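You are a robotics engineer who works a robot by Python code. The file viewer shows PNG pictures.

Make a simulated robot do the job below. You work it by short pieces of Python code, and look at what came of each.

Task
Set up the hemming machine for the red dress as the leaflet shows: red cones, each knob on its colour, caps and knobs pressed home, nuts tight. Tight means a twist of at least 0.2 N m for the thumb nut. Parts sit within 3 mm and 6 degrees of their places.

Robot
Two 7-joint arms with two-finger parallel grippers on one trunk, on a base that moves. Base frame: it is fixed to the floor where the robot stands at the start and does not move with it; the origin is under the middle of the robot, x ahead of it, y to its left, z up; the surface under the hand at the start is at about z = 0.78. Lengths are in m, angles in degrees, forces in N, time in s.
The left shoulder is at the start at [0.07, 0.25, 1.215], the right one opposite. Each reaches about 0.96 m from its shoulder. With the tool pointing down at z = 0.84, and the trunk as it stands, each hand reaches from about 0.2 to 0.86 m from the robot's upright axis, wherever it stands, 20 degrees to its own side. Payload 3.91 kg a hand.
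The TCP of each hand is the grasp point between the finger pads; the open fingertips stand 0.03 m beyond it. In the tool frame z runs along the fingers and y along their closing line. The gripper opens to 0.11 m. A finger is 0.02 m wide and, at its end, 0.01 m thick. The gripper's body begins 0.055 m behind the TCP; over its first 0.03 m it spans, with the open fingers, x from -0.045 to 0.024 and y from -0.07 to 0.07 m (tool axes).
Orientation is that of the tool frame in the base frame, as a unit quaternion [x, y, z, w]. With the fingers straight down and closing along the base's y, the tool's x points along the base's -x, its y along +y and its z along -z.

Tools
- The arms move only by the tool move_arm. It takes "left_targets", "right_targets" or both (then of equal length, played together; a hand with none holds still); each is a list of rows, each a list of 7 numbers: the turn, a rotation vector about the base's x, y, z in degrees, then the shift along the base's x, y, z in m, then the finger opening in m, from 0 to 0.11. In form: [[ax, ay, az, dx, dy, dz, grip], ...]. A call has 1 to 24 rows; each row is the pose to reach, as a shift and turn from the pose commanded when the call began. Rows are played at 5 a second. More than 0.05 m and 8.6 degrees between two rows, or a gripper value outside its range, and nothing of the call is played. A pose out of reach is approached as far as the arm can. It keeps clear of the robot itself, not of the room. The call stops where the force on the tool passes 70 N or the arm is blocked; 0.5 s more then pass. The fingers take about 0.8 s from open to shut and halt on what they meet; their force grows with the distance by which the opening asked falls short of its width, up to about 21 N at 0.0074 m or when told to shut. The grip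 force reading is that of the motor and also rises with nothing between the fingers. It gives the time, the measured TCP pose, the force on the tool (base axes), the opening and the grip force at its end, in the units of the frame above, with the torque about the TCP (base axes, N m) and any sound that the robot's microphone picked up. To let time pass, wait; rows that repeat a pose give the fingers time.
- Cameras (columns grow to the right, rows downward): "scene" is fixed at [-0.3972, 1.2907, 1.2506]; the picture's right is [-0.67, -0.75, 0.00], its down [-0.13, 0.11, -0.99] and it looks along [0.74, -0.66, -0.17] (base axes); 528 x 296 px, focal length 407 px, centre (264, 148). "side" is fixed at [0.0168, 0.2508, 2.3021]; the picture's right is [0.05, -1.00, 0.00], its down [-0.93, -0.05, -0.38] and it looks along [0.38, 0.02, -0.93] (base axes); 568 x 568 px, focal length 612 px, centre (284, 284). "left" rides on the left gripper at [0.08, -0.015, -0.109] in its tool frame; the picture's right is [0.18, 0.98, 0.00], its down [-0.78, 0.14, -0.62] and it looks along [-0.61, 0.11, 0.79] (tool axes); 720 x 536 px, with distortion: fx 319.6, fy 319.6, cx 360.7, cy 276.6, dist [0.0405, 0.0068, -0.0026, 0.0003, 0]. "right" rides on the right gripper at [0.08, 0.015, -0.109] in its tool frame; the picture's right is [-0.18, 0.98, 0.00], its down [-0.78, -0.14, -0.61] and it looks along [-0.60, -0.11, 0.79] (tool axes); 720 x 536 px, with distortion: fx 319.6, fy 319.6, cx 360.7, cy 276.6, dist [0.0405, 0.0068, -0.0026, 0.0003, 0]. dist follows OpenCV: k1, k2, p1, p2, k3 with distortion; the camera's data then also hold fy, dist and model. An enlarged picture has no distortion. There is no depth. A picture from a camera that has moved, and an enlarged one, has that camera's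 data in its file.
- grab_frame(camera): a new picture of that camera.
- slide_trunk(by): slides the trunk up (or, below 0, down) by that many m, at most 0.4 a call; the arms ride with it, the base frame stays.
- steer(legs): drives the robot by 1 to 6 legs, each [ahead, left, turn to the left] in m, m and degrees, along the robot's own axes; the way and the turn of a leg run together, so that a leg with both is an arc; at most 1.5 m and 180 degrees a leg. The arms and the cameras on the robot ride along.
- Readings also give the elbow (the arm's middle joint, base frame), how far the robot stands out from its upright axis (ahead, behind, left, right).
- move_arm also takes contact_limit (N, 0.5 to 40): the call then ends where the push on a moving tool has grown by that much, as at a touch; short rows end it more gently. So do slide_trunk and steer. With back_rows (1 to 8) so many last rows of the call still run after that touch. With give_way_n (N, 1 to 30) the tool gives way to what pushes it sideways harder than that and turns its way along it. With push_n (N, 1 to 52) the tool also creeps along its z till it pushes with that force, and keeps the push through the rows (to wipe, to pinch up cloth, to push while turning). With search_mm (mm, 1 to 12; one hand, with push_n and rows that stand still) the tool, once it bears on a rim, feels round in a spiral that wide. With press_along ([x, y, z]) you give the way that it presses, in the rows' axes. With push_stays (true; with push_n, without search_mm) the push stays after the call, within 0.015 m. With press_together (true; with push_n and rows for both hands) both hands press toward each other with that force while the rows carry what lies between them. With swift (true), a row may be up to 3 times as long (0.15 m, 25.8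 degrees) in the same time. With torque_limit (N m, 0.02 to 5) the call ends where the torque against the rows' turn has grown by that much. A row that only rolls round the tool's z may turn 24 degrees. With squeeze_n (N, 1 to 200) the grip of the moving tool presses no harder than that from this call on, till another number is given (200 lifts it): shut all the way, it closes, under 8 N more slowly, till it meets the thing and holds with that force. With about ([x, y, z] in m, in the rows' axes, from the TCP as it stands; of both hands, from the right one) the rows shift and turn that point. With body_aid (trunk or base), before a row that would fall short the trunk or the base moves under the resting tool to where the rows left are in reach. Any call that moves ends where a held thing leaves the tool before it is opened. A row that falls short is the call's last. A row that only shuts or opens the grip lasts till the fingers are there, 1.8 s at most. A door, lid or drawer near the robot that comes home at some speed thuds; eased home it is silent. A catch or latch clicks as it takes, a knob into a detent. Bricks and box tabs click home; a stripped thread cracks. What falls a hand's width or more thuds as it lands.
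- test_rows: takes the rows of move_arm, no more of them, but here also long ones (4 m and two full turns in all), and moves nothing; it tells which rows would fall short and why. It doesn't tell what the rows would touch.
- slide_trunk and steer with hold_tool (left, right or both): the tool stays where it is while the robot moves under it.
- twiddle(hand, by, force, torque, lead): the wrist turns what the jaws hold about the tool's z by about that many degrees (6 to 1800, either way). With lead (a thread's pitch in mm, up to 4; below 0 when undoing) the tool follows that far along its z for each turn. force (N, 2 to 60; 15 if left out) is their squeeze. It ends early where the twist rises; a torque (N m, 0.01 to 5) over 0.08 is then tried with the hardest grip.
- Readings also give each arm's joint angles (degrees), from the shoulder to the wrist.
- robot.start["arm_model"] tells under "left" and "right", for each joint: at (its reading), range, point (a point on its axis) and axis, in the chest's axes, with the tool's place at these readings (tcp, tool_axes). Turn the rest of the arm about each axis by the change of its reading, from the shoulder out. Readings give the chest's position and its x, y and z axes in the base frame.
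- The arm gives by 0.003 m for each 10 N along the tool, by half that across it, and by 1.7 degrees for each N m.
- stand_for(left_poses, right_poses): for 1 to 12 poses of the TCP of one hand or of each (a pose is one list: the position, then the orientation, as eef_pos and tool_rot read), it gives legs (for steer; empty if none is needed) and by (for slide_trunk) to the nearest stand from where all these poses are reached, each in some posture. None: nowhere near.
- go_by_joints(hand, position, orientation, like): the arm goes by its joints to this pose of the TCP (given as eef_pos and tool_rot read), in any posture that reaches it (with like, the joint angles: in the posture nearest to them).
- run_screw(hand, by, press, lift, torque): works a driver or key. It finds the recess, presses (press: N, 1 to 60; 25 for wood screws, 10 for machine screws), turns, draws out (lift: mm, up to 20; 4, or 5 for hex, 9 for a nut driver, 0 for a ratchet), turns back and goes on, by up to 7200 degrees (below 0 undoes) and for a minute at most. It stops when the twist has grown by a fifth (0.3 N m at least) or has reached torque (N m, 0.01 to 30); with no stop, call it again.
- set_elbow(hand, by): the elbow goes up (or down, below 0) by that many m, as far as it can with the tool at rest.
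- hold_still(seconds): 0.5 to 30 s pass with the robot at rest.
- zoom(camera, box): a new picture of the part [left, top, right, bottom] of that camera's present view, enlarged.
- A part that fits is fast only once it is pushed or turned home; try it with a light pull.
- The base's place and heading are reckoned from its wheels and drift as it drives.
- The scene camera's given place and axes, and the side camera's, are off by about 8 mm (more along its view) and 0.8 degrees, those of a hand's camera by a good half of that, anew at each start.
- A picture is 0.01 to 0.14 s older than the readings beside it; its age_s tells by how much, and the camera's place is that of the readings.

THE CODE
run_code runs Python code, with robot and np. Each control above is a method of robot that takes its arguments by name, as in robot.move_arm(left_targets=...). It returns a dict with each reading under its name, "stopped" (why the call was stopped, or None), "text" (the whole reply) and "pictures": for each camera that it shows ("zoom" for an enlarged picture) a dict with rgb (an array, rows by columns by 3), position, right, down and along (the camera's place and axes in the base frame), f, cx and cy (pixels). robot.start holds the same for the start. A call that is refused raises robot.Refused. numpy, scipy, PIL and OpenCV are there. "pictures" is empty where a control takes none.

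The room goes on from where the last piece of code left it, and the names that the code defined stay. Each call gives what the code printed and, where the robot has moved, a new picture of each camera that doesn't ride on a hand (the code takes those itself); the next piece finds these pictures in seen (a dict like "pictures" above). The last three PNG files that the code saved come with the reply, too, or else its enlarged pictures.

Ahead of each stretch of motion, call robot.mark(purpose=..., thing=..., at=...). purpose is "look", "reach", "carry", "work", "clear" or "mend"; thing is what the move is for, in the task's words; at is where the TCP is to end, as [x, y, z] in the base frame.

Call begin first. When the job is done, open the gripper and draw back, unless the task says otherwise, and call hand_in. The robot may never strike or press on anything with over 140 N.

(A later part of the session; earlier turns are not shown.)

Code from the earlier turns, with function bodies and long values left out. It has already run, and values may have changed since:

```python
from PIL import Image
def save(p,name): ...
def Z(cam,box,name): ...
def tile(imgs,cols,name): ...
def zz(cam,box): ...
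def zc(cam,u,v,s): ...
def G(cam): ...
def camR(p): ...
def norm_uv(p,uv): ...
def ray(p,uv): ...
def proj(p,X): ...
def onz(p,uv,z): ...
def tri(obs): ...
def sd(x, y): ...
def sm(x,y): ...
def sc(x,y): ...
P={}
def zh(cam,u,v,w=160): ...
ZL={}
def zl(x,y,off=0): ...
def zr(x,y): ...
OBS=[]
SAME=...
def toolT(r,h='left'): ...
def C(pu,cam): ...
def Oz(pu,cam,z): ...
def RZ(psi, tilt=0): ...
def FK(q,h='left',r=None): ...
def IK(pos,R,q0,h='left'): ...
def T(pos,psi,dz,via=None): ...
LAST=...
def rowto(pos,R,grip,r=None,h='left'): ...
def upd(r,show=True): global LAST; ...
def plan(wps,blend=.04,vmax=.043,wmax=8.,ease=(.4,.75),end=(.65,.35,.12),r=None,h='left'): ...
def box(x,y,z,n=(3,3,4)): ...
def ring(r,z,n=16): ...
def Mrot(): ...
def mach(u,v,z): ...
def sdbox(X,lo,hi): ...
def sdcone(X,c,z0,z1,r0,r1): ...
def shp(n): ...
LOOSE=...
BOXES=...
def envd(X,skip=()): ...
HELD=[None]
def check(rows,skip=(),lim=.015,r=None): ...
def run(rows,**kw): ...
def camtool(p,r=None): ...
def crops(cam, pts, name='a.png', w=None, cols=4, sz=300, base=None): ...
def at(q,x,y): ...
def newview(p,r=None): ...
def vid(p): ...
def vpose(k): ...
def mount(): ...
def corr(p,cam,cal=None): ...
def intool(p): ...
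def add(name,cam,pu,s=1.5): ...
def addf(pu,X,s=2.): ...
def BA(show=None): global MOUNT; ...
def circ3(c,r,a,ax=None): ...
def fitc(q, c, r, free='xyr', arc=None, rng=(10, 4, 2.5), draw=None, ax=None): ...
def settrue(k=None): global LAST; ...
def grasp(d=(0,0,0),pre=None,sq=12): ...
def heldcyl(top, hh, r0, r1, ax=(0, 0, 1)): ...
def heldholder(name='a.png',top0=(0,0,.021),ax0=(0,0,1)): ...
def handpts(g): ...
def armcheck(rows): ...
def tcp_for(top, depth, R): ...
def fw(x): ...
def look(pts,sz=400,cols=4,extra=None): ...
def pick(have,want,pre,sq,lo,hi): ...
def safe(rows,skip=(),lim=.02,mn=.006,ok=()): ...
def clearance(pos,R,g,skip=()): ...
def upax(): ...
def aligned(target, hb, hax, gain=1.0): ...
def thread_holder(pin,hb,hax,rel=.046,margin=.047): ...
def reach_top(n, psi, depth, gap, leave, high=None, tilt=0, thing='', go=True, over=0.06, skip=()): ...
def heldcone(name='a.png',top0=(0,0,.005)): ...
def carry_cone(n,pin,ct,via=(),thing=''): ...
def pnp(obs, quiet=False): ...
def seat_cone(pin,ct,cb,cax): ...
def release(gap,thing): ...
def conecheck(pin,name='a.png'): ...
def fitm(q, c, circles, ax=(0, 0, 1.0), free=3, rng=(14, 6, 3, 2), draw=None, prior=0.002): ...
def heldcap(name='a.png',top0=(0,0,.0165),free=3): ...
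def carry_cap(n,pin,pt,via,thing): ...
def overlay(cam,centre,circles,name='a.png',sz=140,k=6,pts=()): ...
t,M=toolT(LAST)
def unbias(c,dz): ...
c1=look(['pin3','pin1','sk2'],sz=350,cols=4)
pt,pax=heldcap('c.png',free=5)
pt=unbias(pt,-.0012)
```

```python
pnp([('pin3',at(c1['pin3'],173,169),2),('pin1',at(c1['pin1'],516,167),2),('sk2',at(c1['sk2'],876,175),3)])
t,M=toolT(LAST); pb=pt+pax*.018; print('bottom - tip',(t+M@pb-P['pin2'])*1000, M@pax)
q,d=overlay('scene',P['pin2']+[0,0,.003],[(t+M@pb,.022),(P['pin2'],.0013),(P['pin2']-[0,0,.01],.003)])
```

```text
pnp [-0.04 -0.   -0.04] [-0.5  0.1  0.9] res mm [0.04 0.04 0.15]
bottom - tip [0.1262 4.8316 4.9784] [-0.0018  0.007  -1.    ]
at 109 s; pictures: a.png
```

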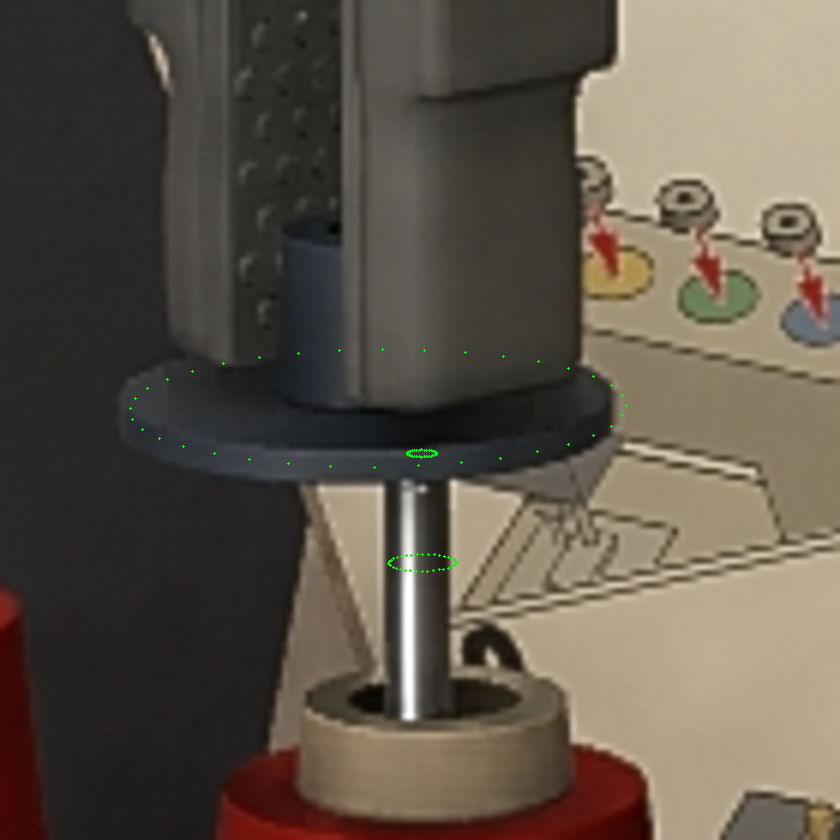

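```python
def press_on(dx,dy,gap,travel,limit=12,over=.008,w=(0,0,0)):
    zs=[min(.001,gap/3),gap*.6]+list(np.arange(gap+.002,gap+travel+over,.004))
    rows=[[*w,dx,dy,-z,0] for z in zs]
    return run(rows,contact_limit=limit)
r=press_on(-.0001,-.0055,.0037,.021)
q,d=overlay('scene',P['pin2']+[0,0,-.012],[(np.r_[P['pin2'][:2],.9153],.022),(P['pin2'],.0013)])
```

```text
t 111.6 stop None pos [0.5858 0.4744 0.9515] psi 89.7 z [ 0.     0.008 -1.   ] gap 0.0148 gf 21.3 F [3.0, 4.7, 9.5] M [0.09, -0.01, 0.04] elb [0.23 0.61 1.14] q [ 63.  65. -64.  92.  78. -91. 114.]
    left joints allow a turn about the tool's z of: [280.0, -60.0]
at 112 s; pictures: scene, side, a.png
```

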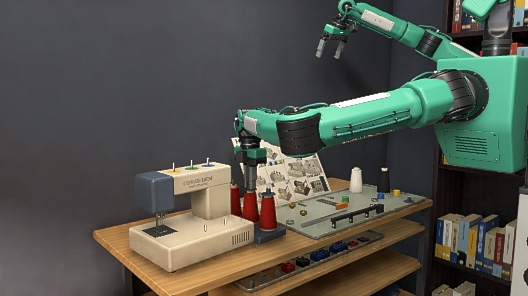

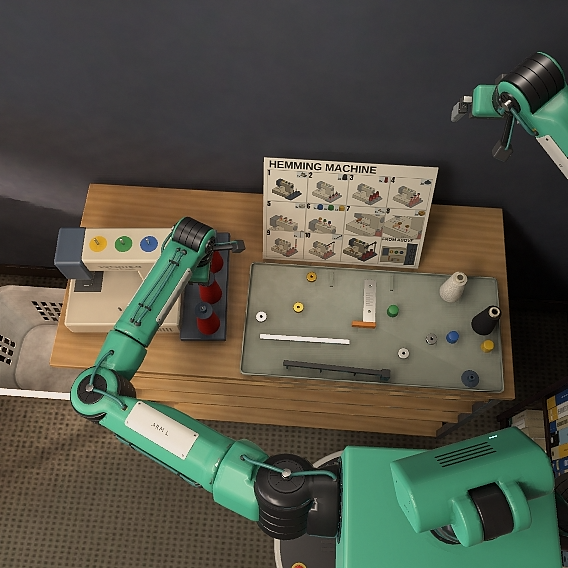

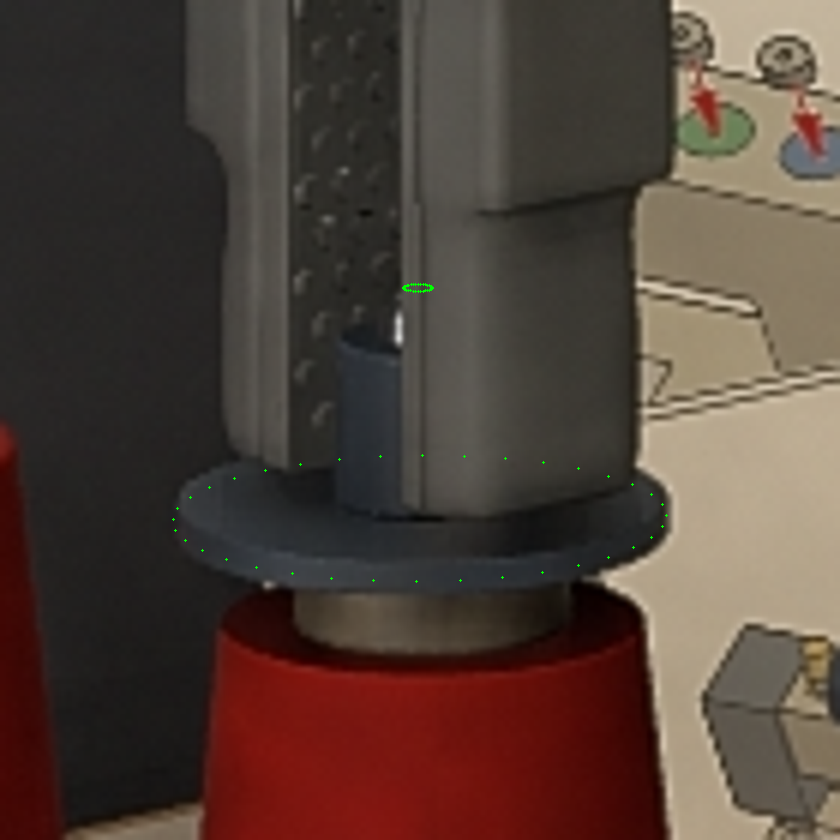

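```python
robot.mark(purpose='work',thing='second cap',at=[*P['pin2'][:2],.950])
r=run([[0,0,0,0,0,-z,0] for z in(.0015,.003,.004)])
q,d=overlay('scene',P['pin2']+[0,0,-.012],[(np.r_[P['pin2'][:2],.9153],.022),(P['pin2'],.0013)])
```

```text
t 112.6 stop None pos [0.5861 0.4732 0.9488] psi 89.7 z [ 0.     0.008 -1.   ] gap 0.0148 gf 21.0 F [0.2, 4.4, 17.0] M [0.13, -0.01, -0.05] elb [0.24 0.61 1.14] q [ 62.  65. -64.  92.  78. -91. 114.]
    left joints allow a turn about the tool's z of: [280.0, -60.0] | heard: snap
at 113 s; pictures: scene, side, a.png
```

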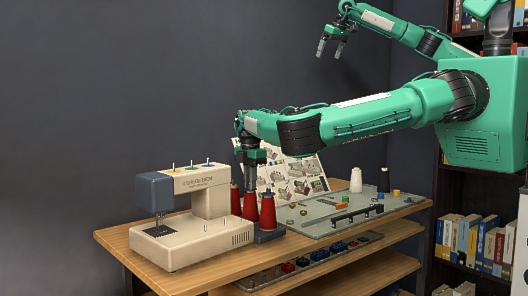

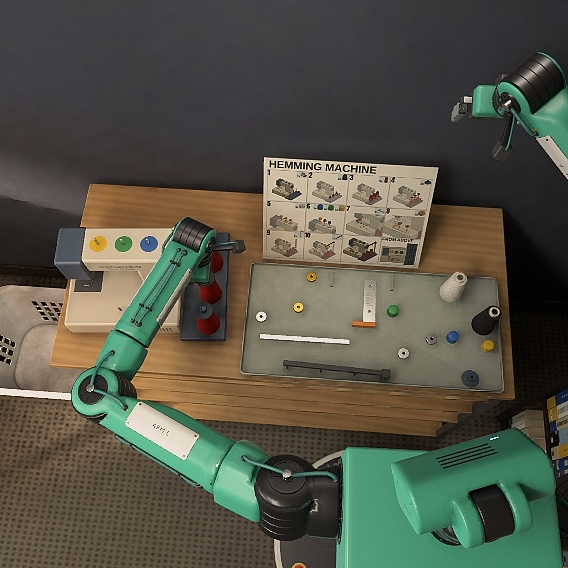

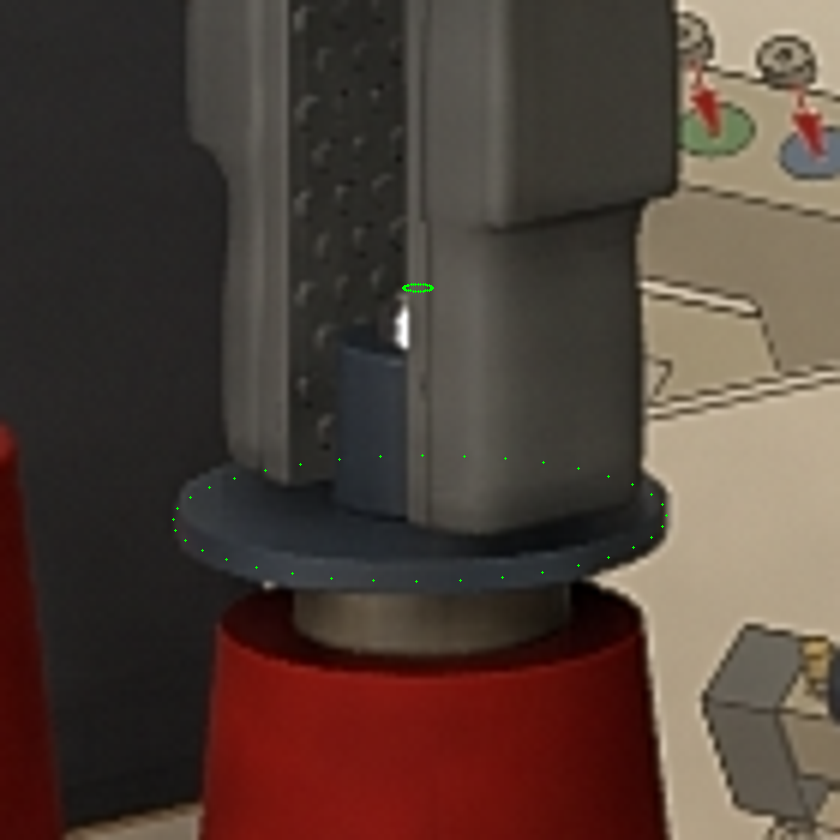

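```python
def release(gap,thing,up=0.):
    robot.mark(purpose='clear',thing=thing,at=list(LAST['left_eef_pos'])); HELD[0]=None
    return run(([[0,0,0,0,0,up,0]] if up else [])+[[0,0,0,0,0,up,gap]])
release(.034,'second cap',.0048); LOOSE['cap2']=np.r_[P['pin2'][:2],.933]; t,M=toolT(LAST)
rows=reach_top('capC',55,.0125,.034,[(t+[0,0,.035],None,None,.02),(t+[-.01,-.07,.035],None,.034,.03)],thing='third cap',over=.05,skip=['cap2'],high=.92)
t,M=toolT(LAST); print(M.T@(P['capC']-t)); pt,pax=heldcap('b.png',top0=M.T@(P['capC']-t))
q,d=overlay('scene',P['pin2']+[0,0,-.012],[(np.r_[P['pin2'][:2],.915],.022),(P['pin2'],.0013)])
```

```text
t 113.5 stop None pos [0.5848 0.4734 0.9505] psi 89.7 z [ 0.003  0.003 -1.   ] gap 0.0332 gf 0.0 F [0.9, 2.5, 5.9] M [0.07, -0.01, 0.03] elb [0.23 0.61 1.14] q [ 62.  66. -64.  92.  79. -91. 114.]
    left joints allow a turn about the tool's z of: [280.0, -60.0]
21 rows; close: {'finger-cone2': (11.2, 0), 'finger-pin2': (13.1, 0), 'body-wheel': (15.1, 0), 'finger-tray': (7.3, 20)}
arm (np.float64(0.112), 'cap1', 11) ik err 0.0 q [ 58.  -7. -90.  87.  58. -92. 149.] elbow [0.4  0.18 1.01]
t 118.0 stop None pos [ 0.3997 -0.195   0.8231] psi 54.9 z [-0.01   0.002 -1.   ] gap 0.0335 gf 0.0 F [1.4, -1.1, 20.9] M [0.19, 0.51, -0.03] elb [0.4  0.18 1.01] q [ 58.  -8. -90.  86.  59. -92. 148.]
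    left joints allow a turn about the tool's z of: [330.0, -40.0]
[-0.0026  0.0019  0.0223]
cap [-0.0031  0.0009  0.0237] [0. 0. 1.] (0.26, 147, 151)
at 118 s; pictures: scene, side, b.png, a.png
```

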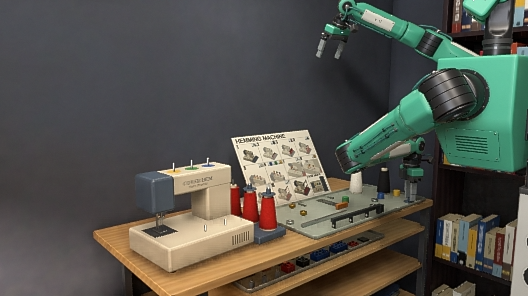

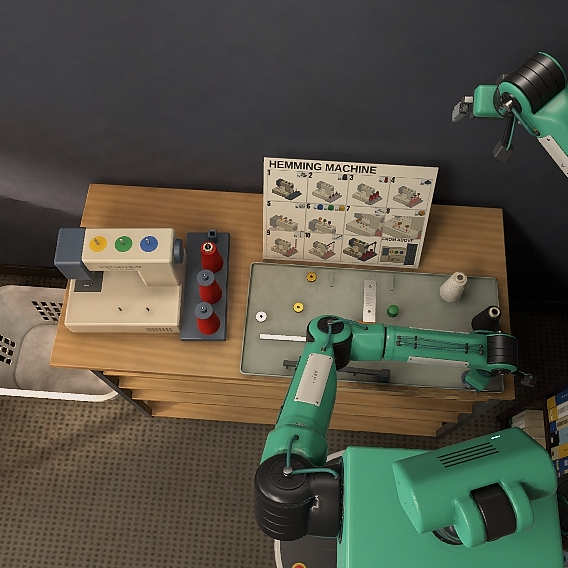

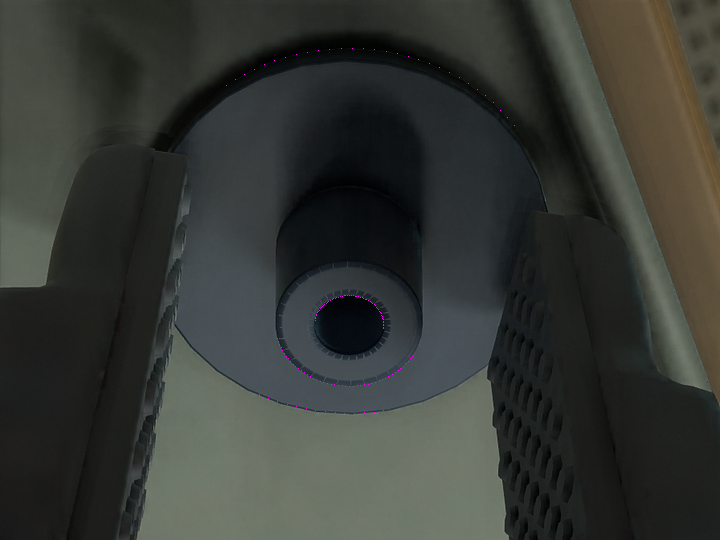

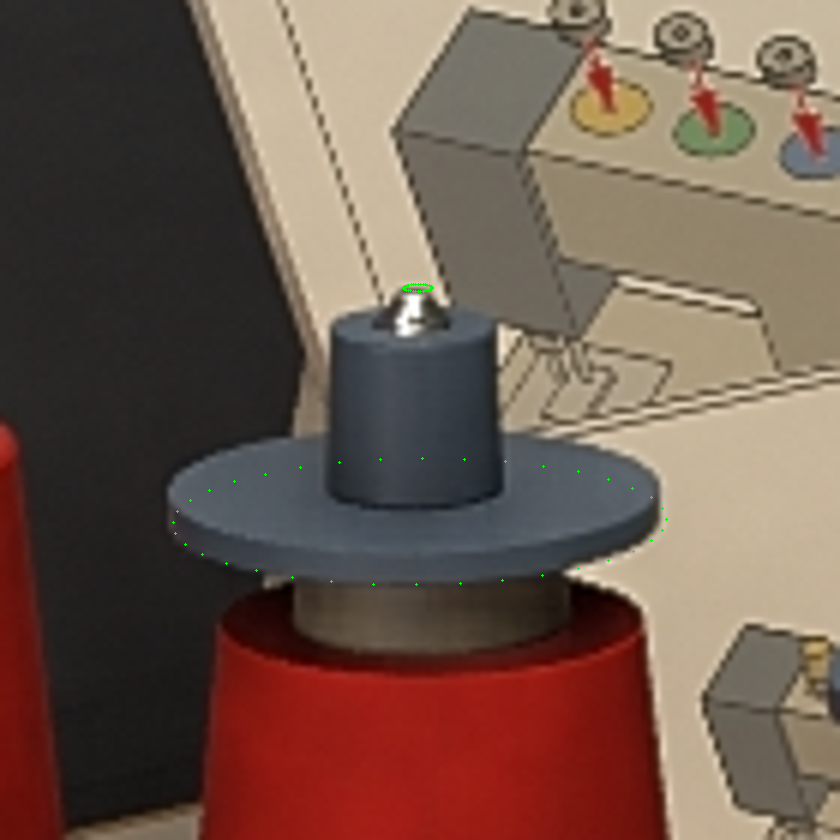

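```python
p=zh('left',430,200,180); save(p,'a.png'); q=corr(p,'left'); RIMQ=q
t,M=toolT(LAST); print('cap',t+M@unbias(pt,-.0006))
S1=zz('side',[235,255,515,400]); save(S1,'b.png')
```

```text
cap [ 0.4004 -0.1922  0.8   ]
at 118 s; pictures: a.png, b.png
```

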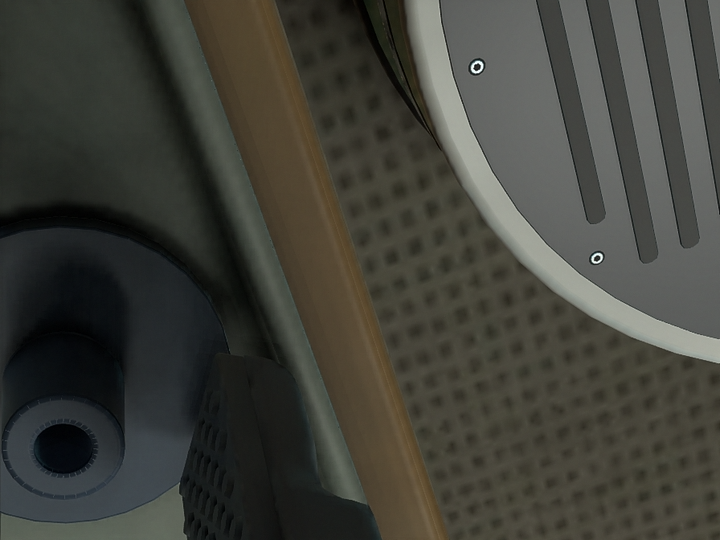

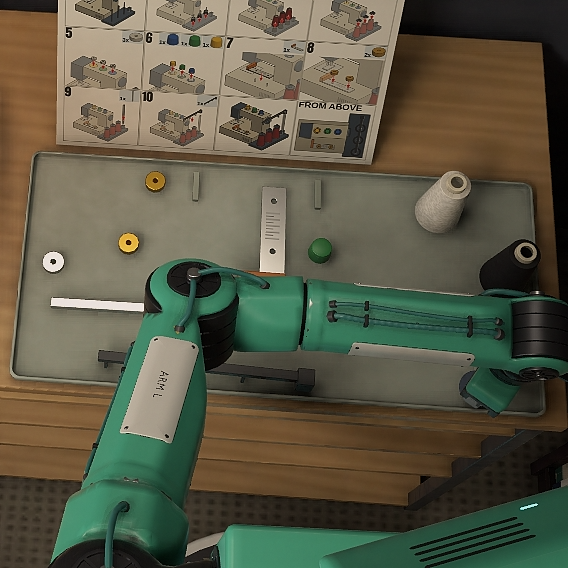

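```python
for uv in [(185,0),(280,260),(370,505),(150,0),(245,260),(300,400)]: print(uv,onz(RIMQ,uv,.792))
for uv in [(11,377),(545,415),(33,153),(533,183)]: print(Oz((S1,uv),'side',.792))
t,M=toolT(LAST); print(t+M@np.array([.01,.0268,.03]),t+M@np.array([-.01,.0268,.03]))
```

```text
(185, 0) [ 0.3681 -0.2308  0.792 ]
(280, 260) [ 0.3689 -0.1997  0.792 ]
(370, 505) [ 0.3697 -0.1617  0.792 ]
(150, 0) [ 0.3714 -0.2323  0.792 ]
(245, 260) [ 0.3726 -0.2015  0.792 ]
(300, 400) [ 0.3729 -0.181   0.792 ]
[0.383  0.3842 0.792 ]
[ 0.3683 -0.2705  0.792 ]
[0.6872 0.3787 0.792 ]
[ 0.676  -0.2804  0.792 ]
[ 0.3717 -0.1877  0.7934] [ 0.3832 -0.1714  0.7933]
at 118 s; pictures: none, as the robot has not moved
```

```python
BOXES['rimF']=([.366,-.28,.78],[.380,.39,.7935]); BOXES['rimB']=([.675,-.28,.78],[.69,.39,.7935]); BOXES['rimL']=([.37,.375,.78],[.69,.388,.7935]); BOXES['rimR']=([.36,-.285,.78],[.69,-.268,.7935])
BOXES['rib1']=([.63,.15,.78],[.675,.165,.791]); BOXES['rib2']=([.63,-.005,.78],[.675,.01,.791])
print(Oz((S1,(196,185)),'side',.789),Oz((S1,(318,193)),'side',.789))
robot.mark(purpose='mend',thing='third cap',at=[.4004,-.1922,.817])
run([[0,0,0,.0003,.001,.006,.0335],[0,0,0,.0007,.0025,.0085,.026],[0,0,0,.0007,.0025,.0085,.021]])
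t,M=toolT(LAST); pt,pax=heldcap('b.png',top0=M.T@(P['capC']-t)); pt=unbias(pt,-.0006)
d=M@(pt-[0,0,.017]); print(d)
run([[0,0,0,d[0],d[1],d[2]*s,.021] for s in(.4,.8,1)],contact_limit=4)
pt,pax=heldcap('b.png'); pt=unbias(pt,-.0006)
```

```text
[0.6529 0.1611 0.789 ] [0.6493 0.0009 0.789 ]
t 119.5 stop None pos [ 0.4012 -0.1899  0.8235] psi 55.0 z [-0.004 -0.    -1.   ] gap 0.0213 gf 0.1 F [-0.3, -0.5, 0.2] M [-0.01, 0.01, -0.01] elb [0.4  0.18 1.02] q [ 58.  -7. -90.  88.  58. -92. 149.]
    left joints allow a turn about the tool's z of: [330.0, -40.0]
cap [ 0.0006 -0.0015  0.0234] [0. 0. 1.] (0.28, 148, 151)
[ 0.0007 -0.0017 -0.0058]
t 120.5 stop None pos [ 0.4002 -0.1916  0.8172] psi 55.0 z [-0.004 -0.    -1.   ] gap 0.0211 gf 0.1 F [-0.3, 0.2, 2.4] M [-0.03, -0.02, 0.01] elb [0.4  0.18 1.01] q [ 58.  -7. -90.  87.  58. -92. 148.]
    left joints allow a turn about the tool's z of: [330.0, -40.0]
cap [ 0.0013 -0.0014  0.0171] [0. 0. 1.] (0.3, 147, 151)
at 121 s; pictures: scene, side, b.png
```

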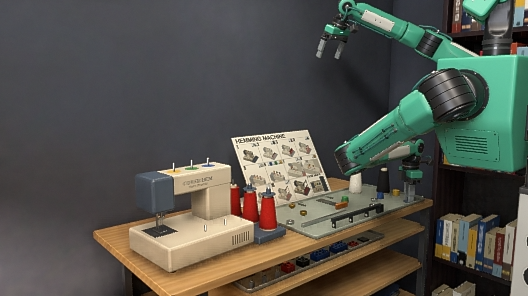

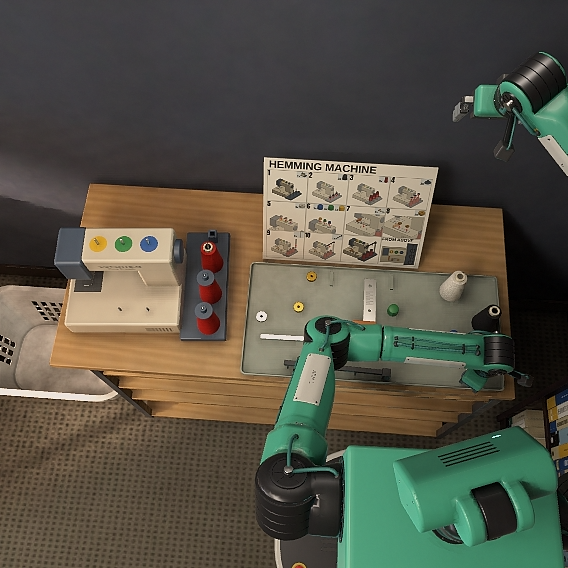

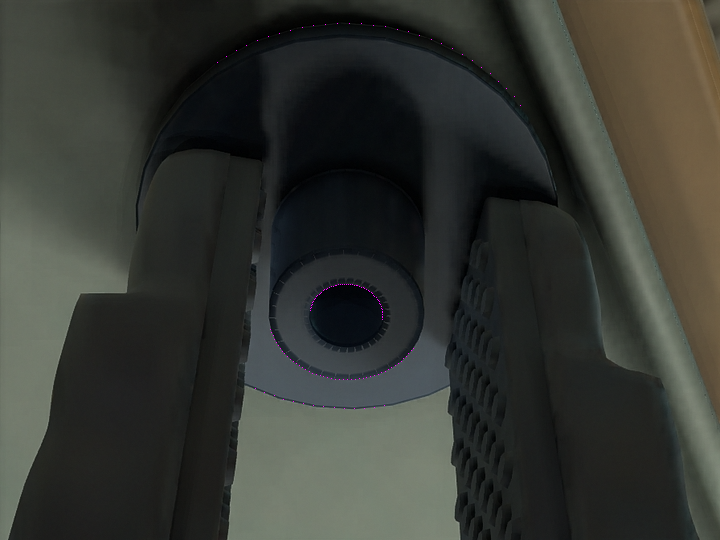

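```python
def carry_cap(n,pin,pt,via,thing):
    pick(pt,[0,0,.017],.021,200,.011,.017); LOOSE.pop(n)
    HELD[0]=np.vstack([ring(.022,.0355),ring(.022,.032)])
    t,M=toolT(LAST); tgt=P[pin]+[0,-.001,.007+.036]
    rows=plan([(t+[0,0,.07],None,None,.05)]+list(via)+[(tgt+[0,-.055,.025],RZ(90),None,.04),(tgt+[0,0,.02],None,None,.012),(tgt,)])
    safe(rows,ok=[pin,'rimF']); armcheck(rows)
    robot.mark(purpose='carry',thing=thing,at=[*P[pin][:2],.949]); run(rows)
carry_cap('capC','pin3',pt,[(np.array([.44,-.08,.94]),RZ(60),None,.1)],'third cap')
c1=look(['pin2','pin1','sk3'],sz=350,cols=4)
pt,pax=heldcap('c.png',free=5); pt=unbias(pt,-.0006)
```

```text
t 121.2 stop None pos [ 0.4007 -0.1915  0.8161] psi 55.0 z [-0.004 -0.    -1.   ] gap 0.0147 gf 20.5 F [-0.1, -0.1, -0.5] M [-0.01, 0.01, 0.0] elb [0.4  0.18 1.01] q [ 58.  -7. -90.  87.  58. -92. 148.]
    left joints allow a turn about the tool's z of: [330.0, -40.0]
22 rows; close: {'finger-rimF': (0.6, 0), 'finger-tray': (9.2, 0), 'held-rimF': (-1.1, 0), 'held-tray': (3.7, 0), 'finger-pin3': (13.7, 21), 'held-pin3': (19.5, 21)}
arm (np.float64(0.11), 'column', 21) ik err 0.0 q [ 70.  54. -64.  74.  76. -95. 106.] elbow [0.31 0.56 1.14]
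t 126.7 stop None pos [0.6701 0.4758 0.9817] psi 90.3 z [-0.001  0.001 -1.   ] gap 0.0147 gf 21.0 F [0.4, 0.4, -0.1] M [-0.02, 0.03, -0.01] elb [0.31 0.56 1.14] q [ 70.  54. -64.  74.  76. -95. 107.]
    left joints allow a turn about the tool's z of: [280.0, -60.0]
cap [-0.      0.0002  0.0173] [-0.0032 -0.0027  1.    ] (0.27, 148, 151)
at 127 s; pictures: scene, side, a.png, b.png, c.png
```

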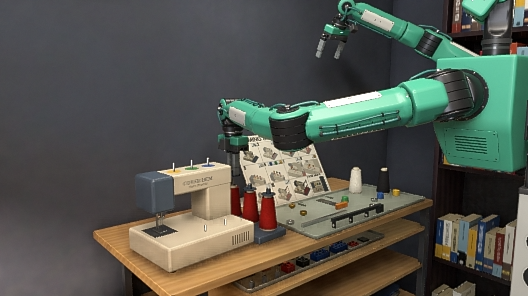

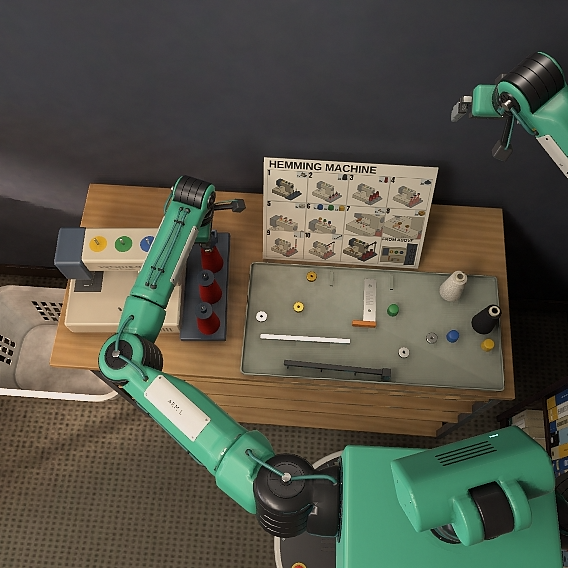

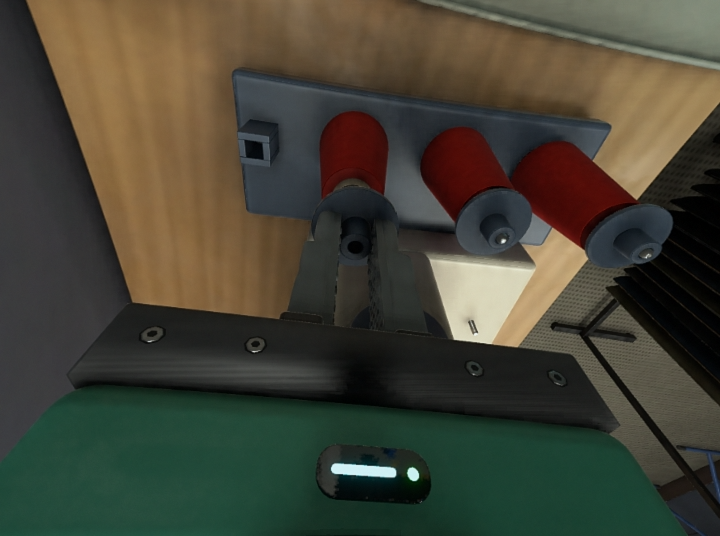

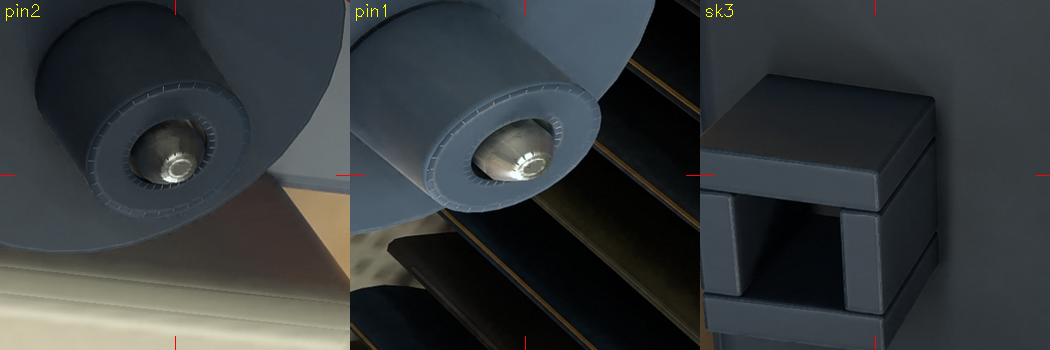

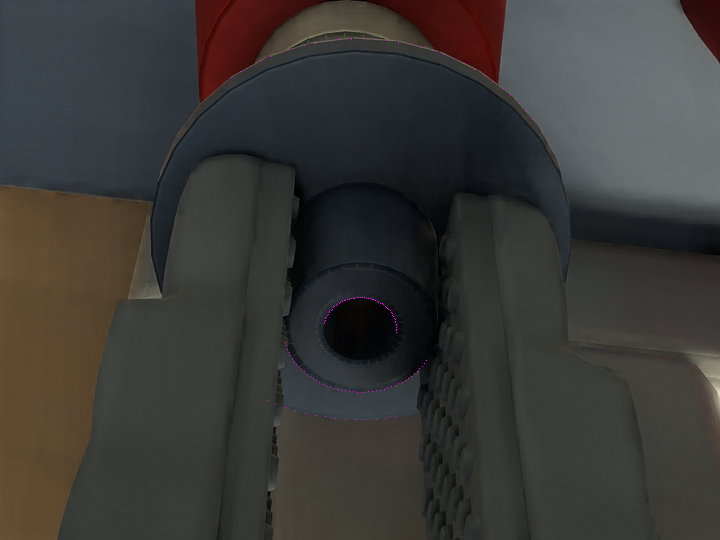

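```python
pnp([('pin2',at(c1['pin2'],180,168),2),('pin1',at(c1['pin1'],536,167),2),('sk3',at(c1['sk3'],877,172),3),('sk3b',at(c1['sk3'],935,97),3),('sk2b',at(c1['sk3'],768,74),3)])
t,M=toolT(LAST); pb=pt+pax*.018; print('bottom - tip',(t+M@pb-P['pin3'])*1000, M@pax)
q,d=overlay('scene',P['pin3']+[0,0,.003],[(t+M@pb,.022),(P['pin3'],.0013),(P['pin3']-[0,0,.01],.003)])
c3=crops('side',{n:P[n] for n in['nutA','nutB','discA','discB','discC','kG','kB','kY','g1','g2','coneW','coneK']},'b.png',sz=200,cols=6)
```

```text
pnp [-0.03 -0.04 -0.14] [ 0.1  0.7 -0. ] res mm [0.1  0.09 0.11 0.12 0.07]
bottom - tip [-0.8338 -4.2328 10.8266] [ 0.0027  0.0035 -1.    ]
at 127 s; pictures: a.png, b.png
```

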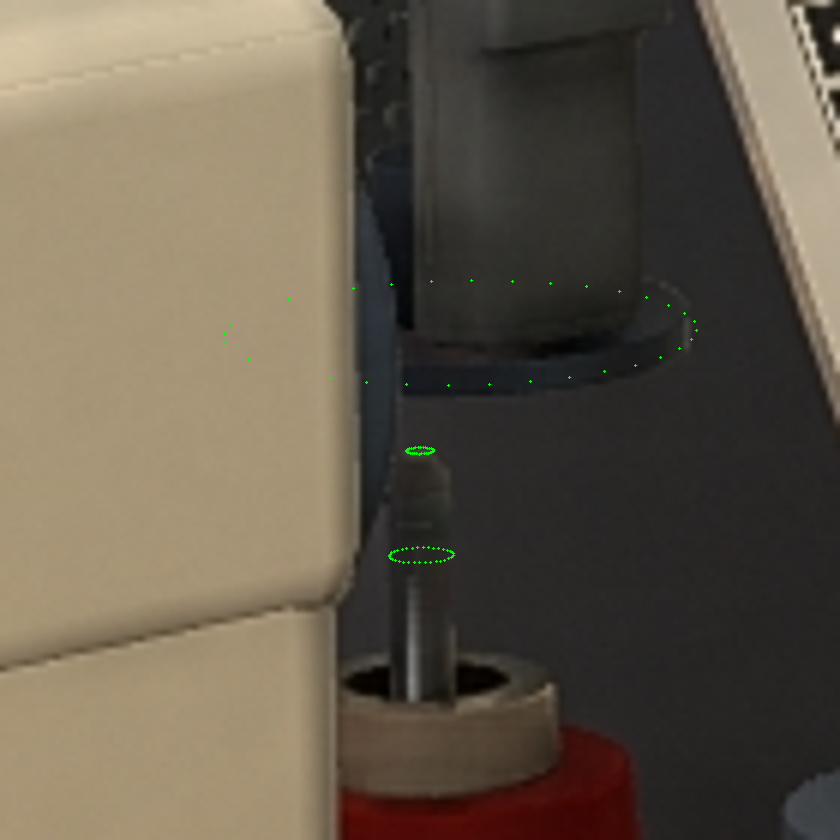

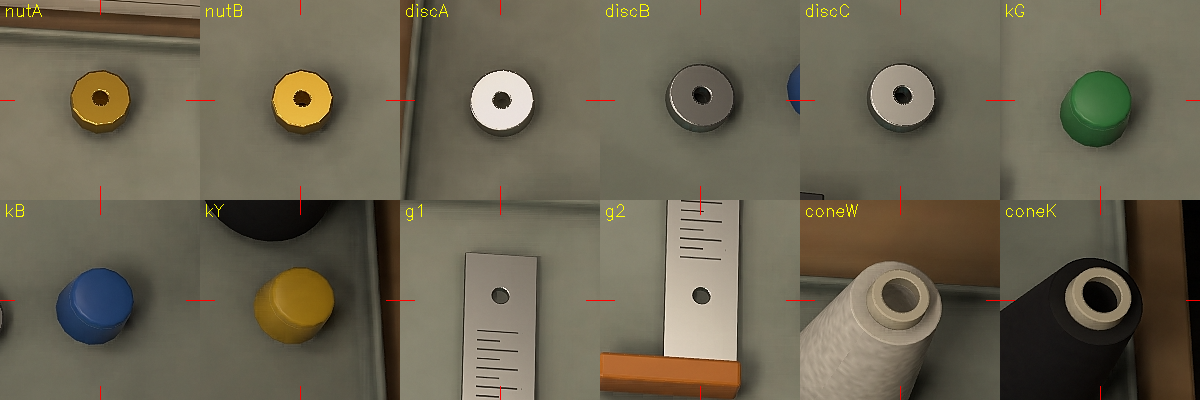

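```python
r=press_on(.0008,.0040,.010,.0223,limit=14,over=.012)
q,d=overlay('scene',P['pin3']+[0,0,-.012],[(np.r_[P['pin3'][:2],.9153],.022),(P['pin3'],.0013)])
meas=dict(nutA=(100.5,98),nutB=(302,99),discA=(501.5,100),discB=(701.5,95),discC=(902,94.5),g1=(500,295.5),g2=(701,295.5),coneW=(898,295),coneK=(1099,294))
A=[];B=[]
for n,xy in meas.items():
    o=[o for o in OBS if o[0]==n and o[1]=='side'][0]; A.append(onz(corr(o[2],'side'),o[3],P[n][2])[:2]); B.append(Oz(at(c3[n],*xy),'side',P[n][2])[:2])
A=np.array(A);B=np.array(B); ca,cb_=A.mean(0),B.mean(0); a,b=A-ca,B-cb_; th=np.arctan2((a[:,0]*b[:,1]-a[:,1]*b[:,0]).sum(),(a*b).sum()); R2=np.array([[np.cos(th),-np.sin(th)],[np.sin(th),np.cos(th)]])
def traymove(X): X=np.array(X,float); X[:2]=R2@(X[:2]-ca)+cb_; return X
print(np.degrees(th),(cb_-ca)*1000,np.abs(a@R2.T-b).max()*1000)
TR='nutA nutB discA discB discC kG kB kY g1 g2 gc1 gc2 coneW coneK'.split()
OBS=[((o[0]+'_0',)+o[1:]) if o[0] in TR else o for o in OBS]
for g_ in SAME:
    g_+= [n+'_0' for n in g_ if n in TR]
for n in TR: P[n+'_0']=P[n].copy(); P[n]=traymove(P[n]); print(n,P[n])
```

```text
t 129.6 stop stopped in row 11 (left hand): the force on the tool changed by as much as was asked; the commanded pose now lies on the row's line, as far along as the tool got pos [0.6716 0.4812 0.9488] psi 90.3 z [-0.004 -0.001 -1.   ] gap 0.0147 gf 21.2 F [-5.8, -1.4, 2.3] M [-0.05, 0.05, -0.02] elb [0.3  0.56 1.13] q [ 67.  53. -64.  72.  75. -92. 106.]
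    left joints allow a turn about the tool's z of: [270.0, -70.0] | heard: snap | stopped in row 11 (left hand): the force on the tool changed by as much as was asked; the commanded pose now lies on the row's line, as far along as the tool got
0.2878560457591325 [ 1.8169 -0.3158] 0.7341020281636523
nutA [0.6542 0.2151 0.7974]
nutB [0.5661 0.2463 0.7974]
discA [0.5371 0.3414 0.7913]
discB [ 0.5006 -0.0993  0.7914]
discC [ 0.4583 -0.0268  0.7913]
kG [ 0.5713 -0.0003  0.8055]
kB [ 0.5079 -0.1517  0.8056]
kY [ 0.4887 -0.2385  0.8056]
g1 [0.6379 0.0583 0.786 ]
g2 [0.568  0.0599 0.786 ]
gc1 [0.6582 0.0742 0.7858]
gc2 [0.6576 0.0423 0.786 ]
coneW [ 0.6329 -0.1533  0.89  ]
coneK [ 0.5464 -0.2317  0.89  ]
at 130 s; pictures: scene, side, a.png
```

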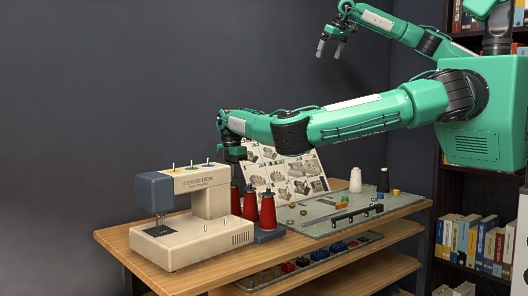

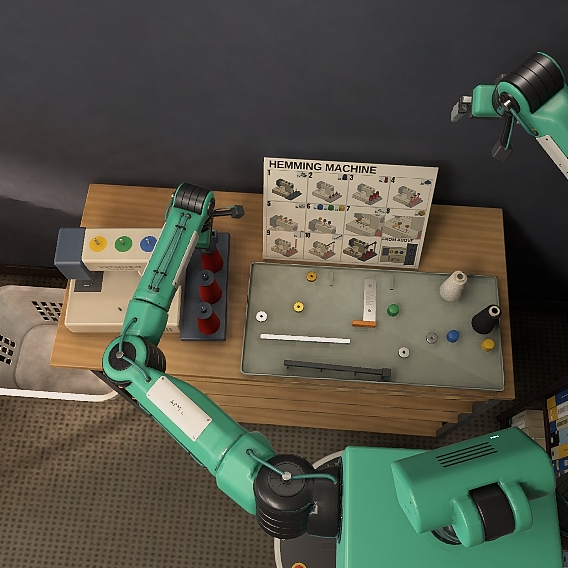

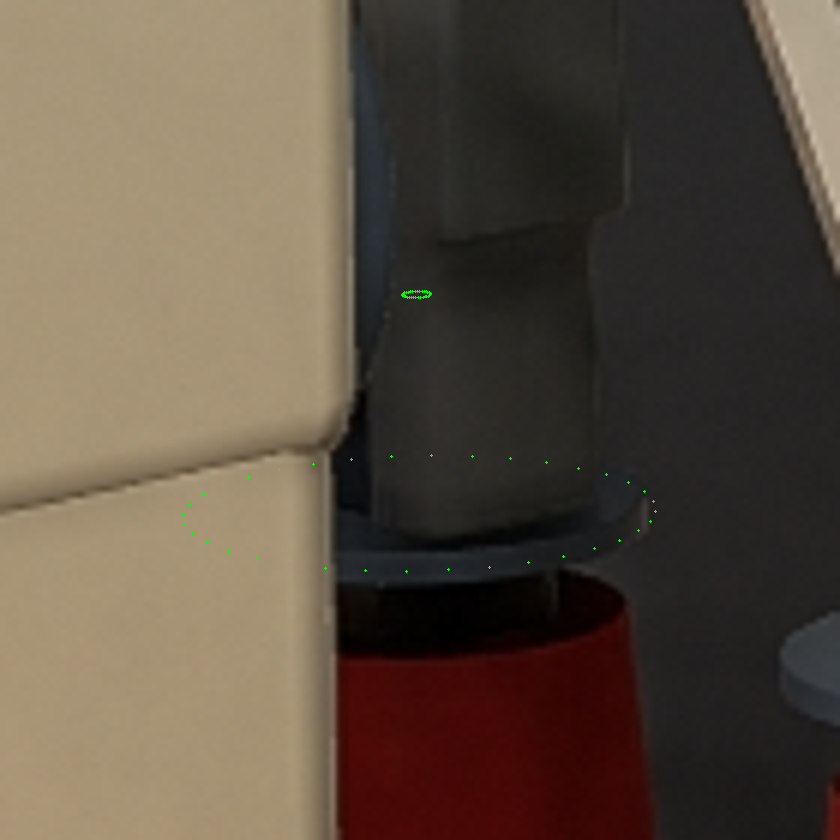

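```python
for n in('bY','bG'): print(fitc(corr(ZL[5],'left'),P[n],.022))
print(P['pY'],P['pG'],P['pB'],P['bB'])
BOXES['mast']=([.472,.11,.78],[.492,.343,.796]); BOXES['tarm']=([.385,.01,.78],[.419,.279,.825])
def helddisc(name='a.png',top0=(0,0,.024),free=3):
    u,v=proj(intool(G('left')),np.array(top0)+[0,0,.003])[0]; p=zh('left',u,v,120); q=intool(p); d=p['rgb'].copy()
    a,e1,_=fitc(q,top0,.0137,'xy',rng=(25,10,4),arc=[(120,240)])
    c,ax,e=fitm(q,a[:3],[(.0004,.0139,[(115,245)]),(.0078,.0139,[(-65,65)])],free=free,draw=d,rng=(12,6,3))
    Image.fromarray(d).save(name); print('disc',c,ax,e); return c,ax
release(.034,'third cap',.001); LOOSE['cap3']=np.r_[P['pin3'][:2],.933]; t,M=toolT(LAST)
rows=reach_top('discA',85,.001,.042,[(t+[0,0,.035],None,None,.02),(t+[-.03,-.07,.03],None,.042,.03)],thing='first disc',over=.06,skip=['cap3'],high=.94)
t,M=toolT(LAST); print(M.T@(P['discA']-t)); dt,dax=helddisc('b.png',top0=M.T@(P['discA']-t))
```

```text
(array([0.6251, 0.7243, 1.0026, 0.0208]), 0.25, 120)
(array([0.628 , 0.6642, 1.0026, 0.0209]), 0.24, 118)
[0.6247 0.724  1.0282] [0.6275 0.6641 1.0283] [0.6306 0.6042 1.0283] [0.6306 0.6042 1.0026]
t 130.2 stop None pos [0.6732 0.4821 0.9508] psi 90.3 z [-0.     0.006 -1.   ] gap 0.0338 gf 0.6 F [-0.6, -0.1, 1.2] M [-0.01, 0.02, -0.01] elb [0.31 0.56 1.13] q [ 67.  54. -64.  72.  75. -92. 106.]
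    left joints allow a turn about the tool's z of: [270.0, -70.0]
11 rows; close: {'finger-cone3': (11.2, 0), 'finger-pin3': (12.0, 0), 'body-wheel': (12.4, 0), 'finger-mast': (13.4, 9), 'finger-tray': (9.3, 10)}
arm (np.float64(0.062), 'cap1', 10) ik err 0.0 q [ 51.  57. -70. 102.  67. -81. 128.] elbow [0.25 0.58 1.08]
t 133.6 stop None pos [0.536  0.3418 0.8193] psi 84.9 z [-0.001 -0.001 -1.   ] gap 0.0417 gf 0.1 F [-0.5, -0.2, 0.0] M [-0.01, 0.03, 0.02] elb [0.26 0.58 1.08] q [ 51.  57. -70. 102.  67. -81. 128.]
    left joints allow a turn about the tool's z of: [300.0, -50.0]
[ 0.0002 -0.0012  0.028 ]
disc [ 0.0003 -0.0006  0.0277] [0. 0. 1.] (0.54, 82, 88)
at 134 s; pictures: scene, side, b.png
```

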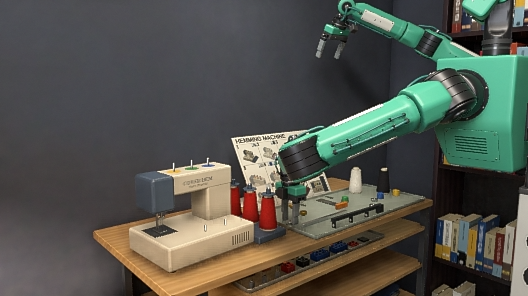

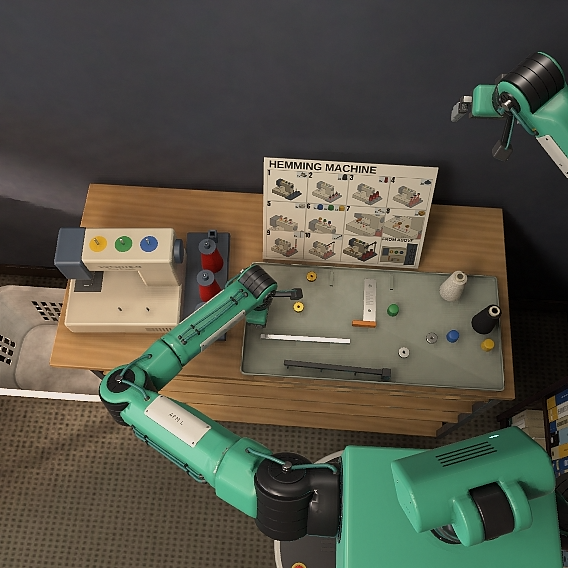

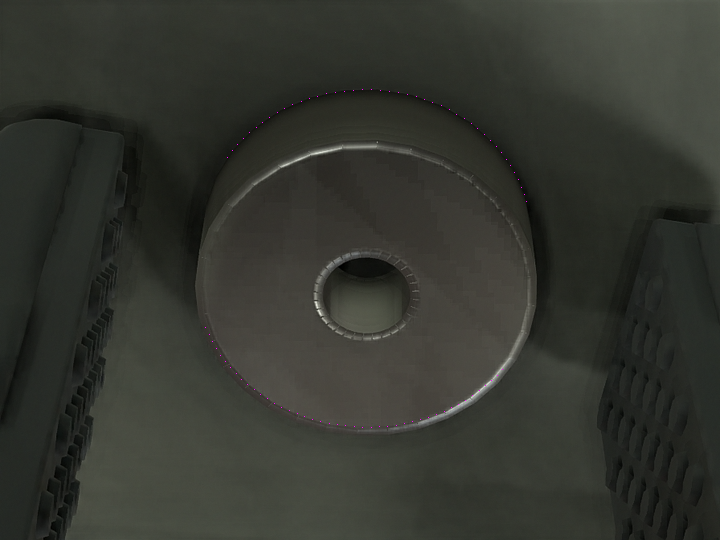

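```python
SPOT={'pY':'bY','pG':'bG','pB':'bB'}
def carry_top(pin,bot,via,thing,psi=70,endz=1.035):
    t,M=toolT(LAST); tgt=P[pin]+[0,0,.007+bot]
    rows=plan([(t+[0,0,.08],None,None,.06)]+list(via)+[(np.r_[tgt[0]-.03,.50,tgt[2]+.025],RZ(psi),None,.06),(tgt+[0,-.01,.022],None,None,.02),(tgt,)])
    safe(rows,ok=[pin]); armcheck(rows)
    robot.mark(purpose='carry',thing=thing,at=[*P[pin][:2],endz]); run(rows)
def spotpose(name='a.png',arcs=None):
    # pose of the hand from the coloured spots that are in view
    p=zh('left',357,130,300); vid(p); q=corr(p,'left'); d=p['rgb'].copy(); save(p,name); return p
pick(dt,[0,0,.0238],.036,15,.024,.031); LOOSE.pop('discA'); HELD[0]=np.vstack([ring(.014,.032),ring(.014,.024)])
carry_top('pY',.032,[(np.array([.55,.38,1.02]),None,None,.08)],'first disc')
c1=look(['bY','pG','bG'],sz=530,cols=3)
dt,dax=helddisc('c.png')
```

```text
t 135.0 stop None pos [0.5375 0.3424 0.8159] psi 84.9 z [-0.01  -0.004 -1.   ] gap 0.0268 gf 12.5 F [-0.9, 0.5, 2.1] M [-0.02, 0.01, -0.03] elb [0.25 0.57 1.08] q [ 50.  57. -70. 101.  67. -81. 127.]
    left joints allow a turn about the tool's z of: [300.0, -50.0]
17 rows; close: {'finger-tray': (8.7, 0), 'held-rimL': (18.8, 0), 'held-tray': (6.8, 0), 'held-pY': (13.0, 16), 'finger-pY': (13.8, 16)}
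arm (np.float64(0.068), 'cap1', 0) ik err 0.0 q [  81.   61.  -62.   45.   72. -101.   52.] elbow [0.28 0.59 1.2 ]
t 139.5 stop None pos [0.6232 0.7222 1.0651] psi 70.0 z [ 0.011 -0.005 -1.   ] gap 0.0268 gf 12.1 F [0.4, -0.2, -0.2] M [-0.01, 0.05, -0.03] elb [0.28 0.59 1.19] q [  78.   61.  -58.   47.   71. -101.   52.]
    left joints allow a turn about the tool's z of: [220.0, -120.0]
disc [ 0.001  -0.0001  0.022 ] [0. 0. 1.] (0.5, 80, 88)
at 139 s; pictures: scene, side, a.png, b.png, c.png
```

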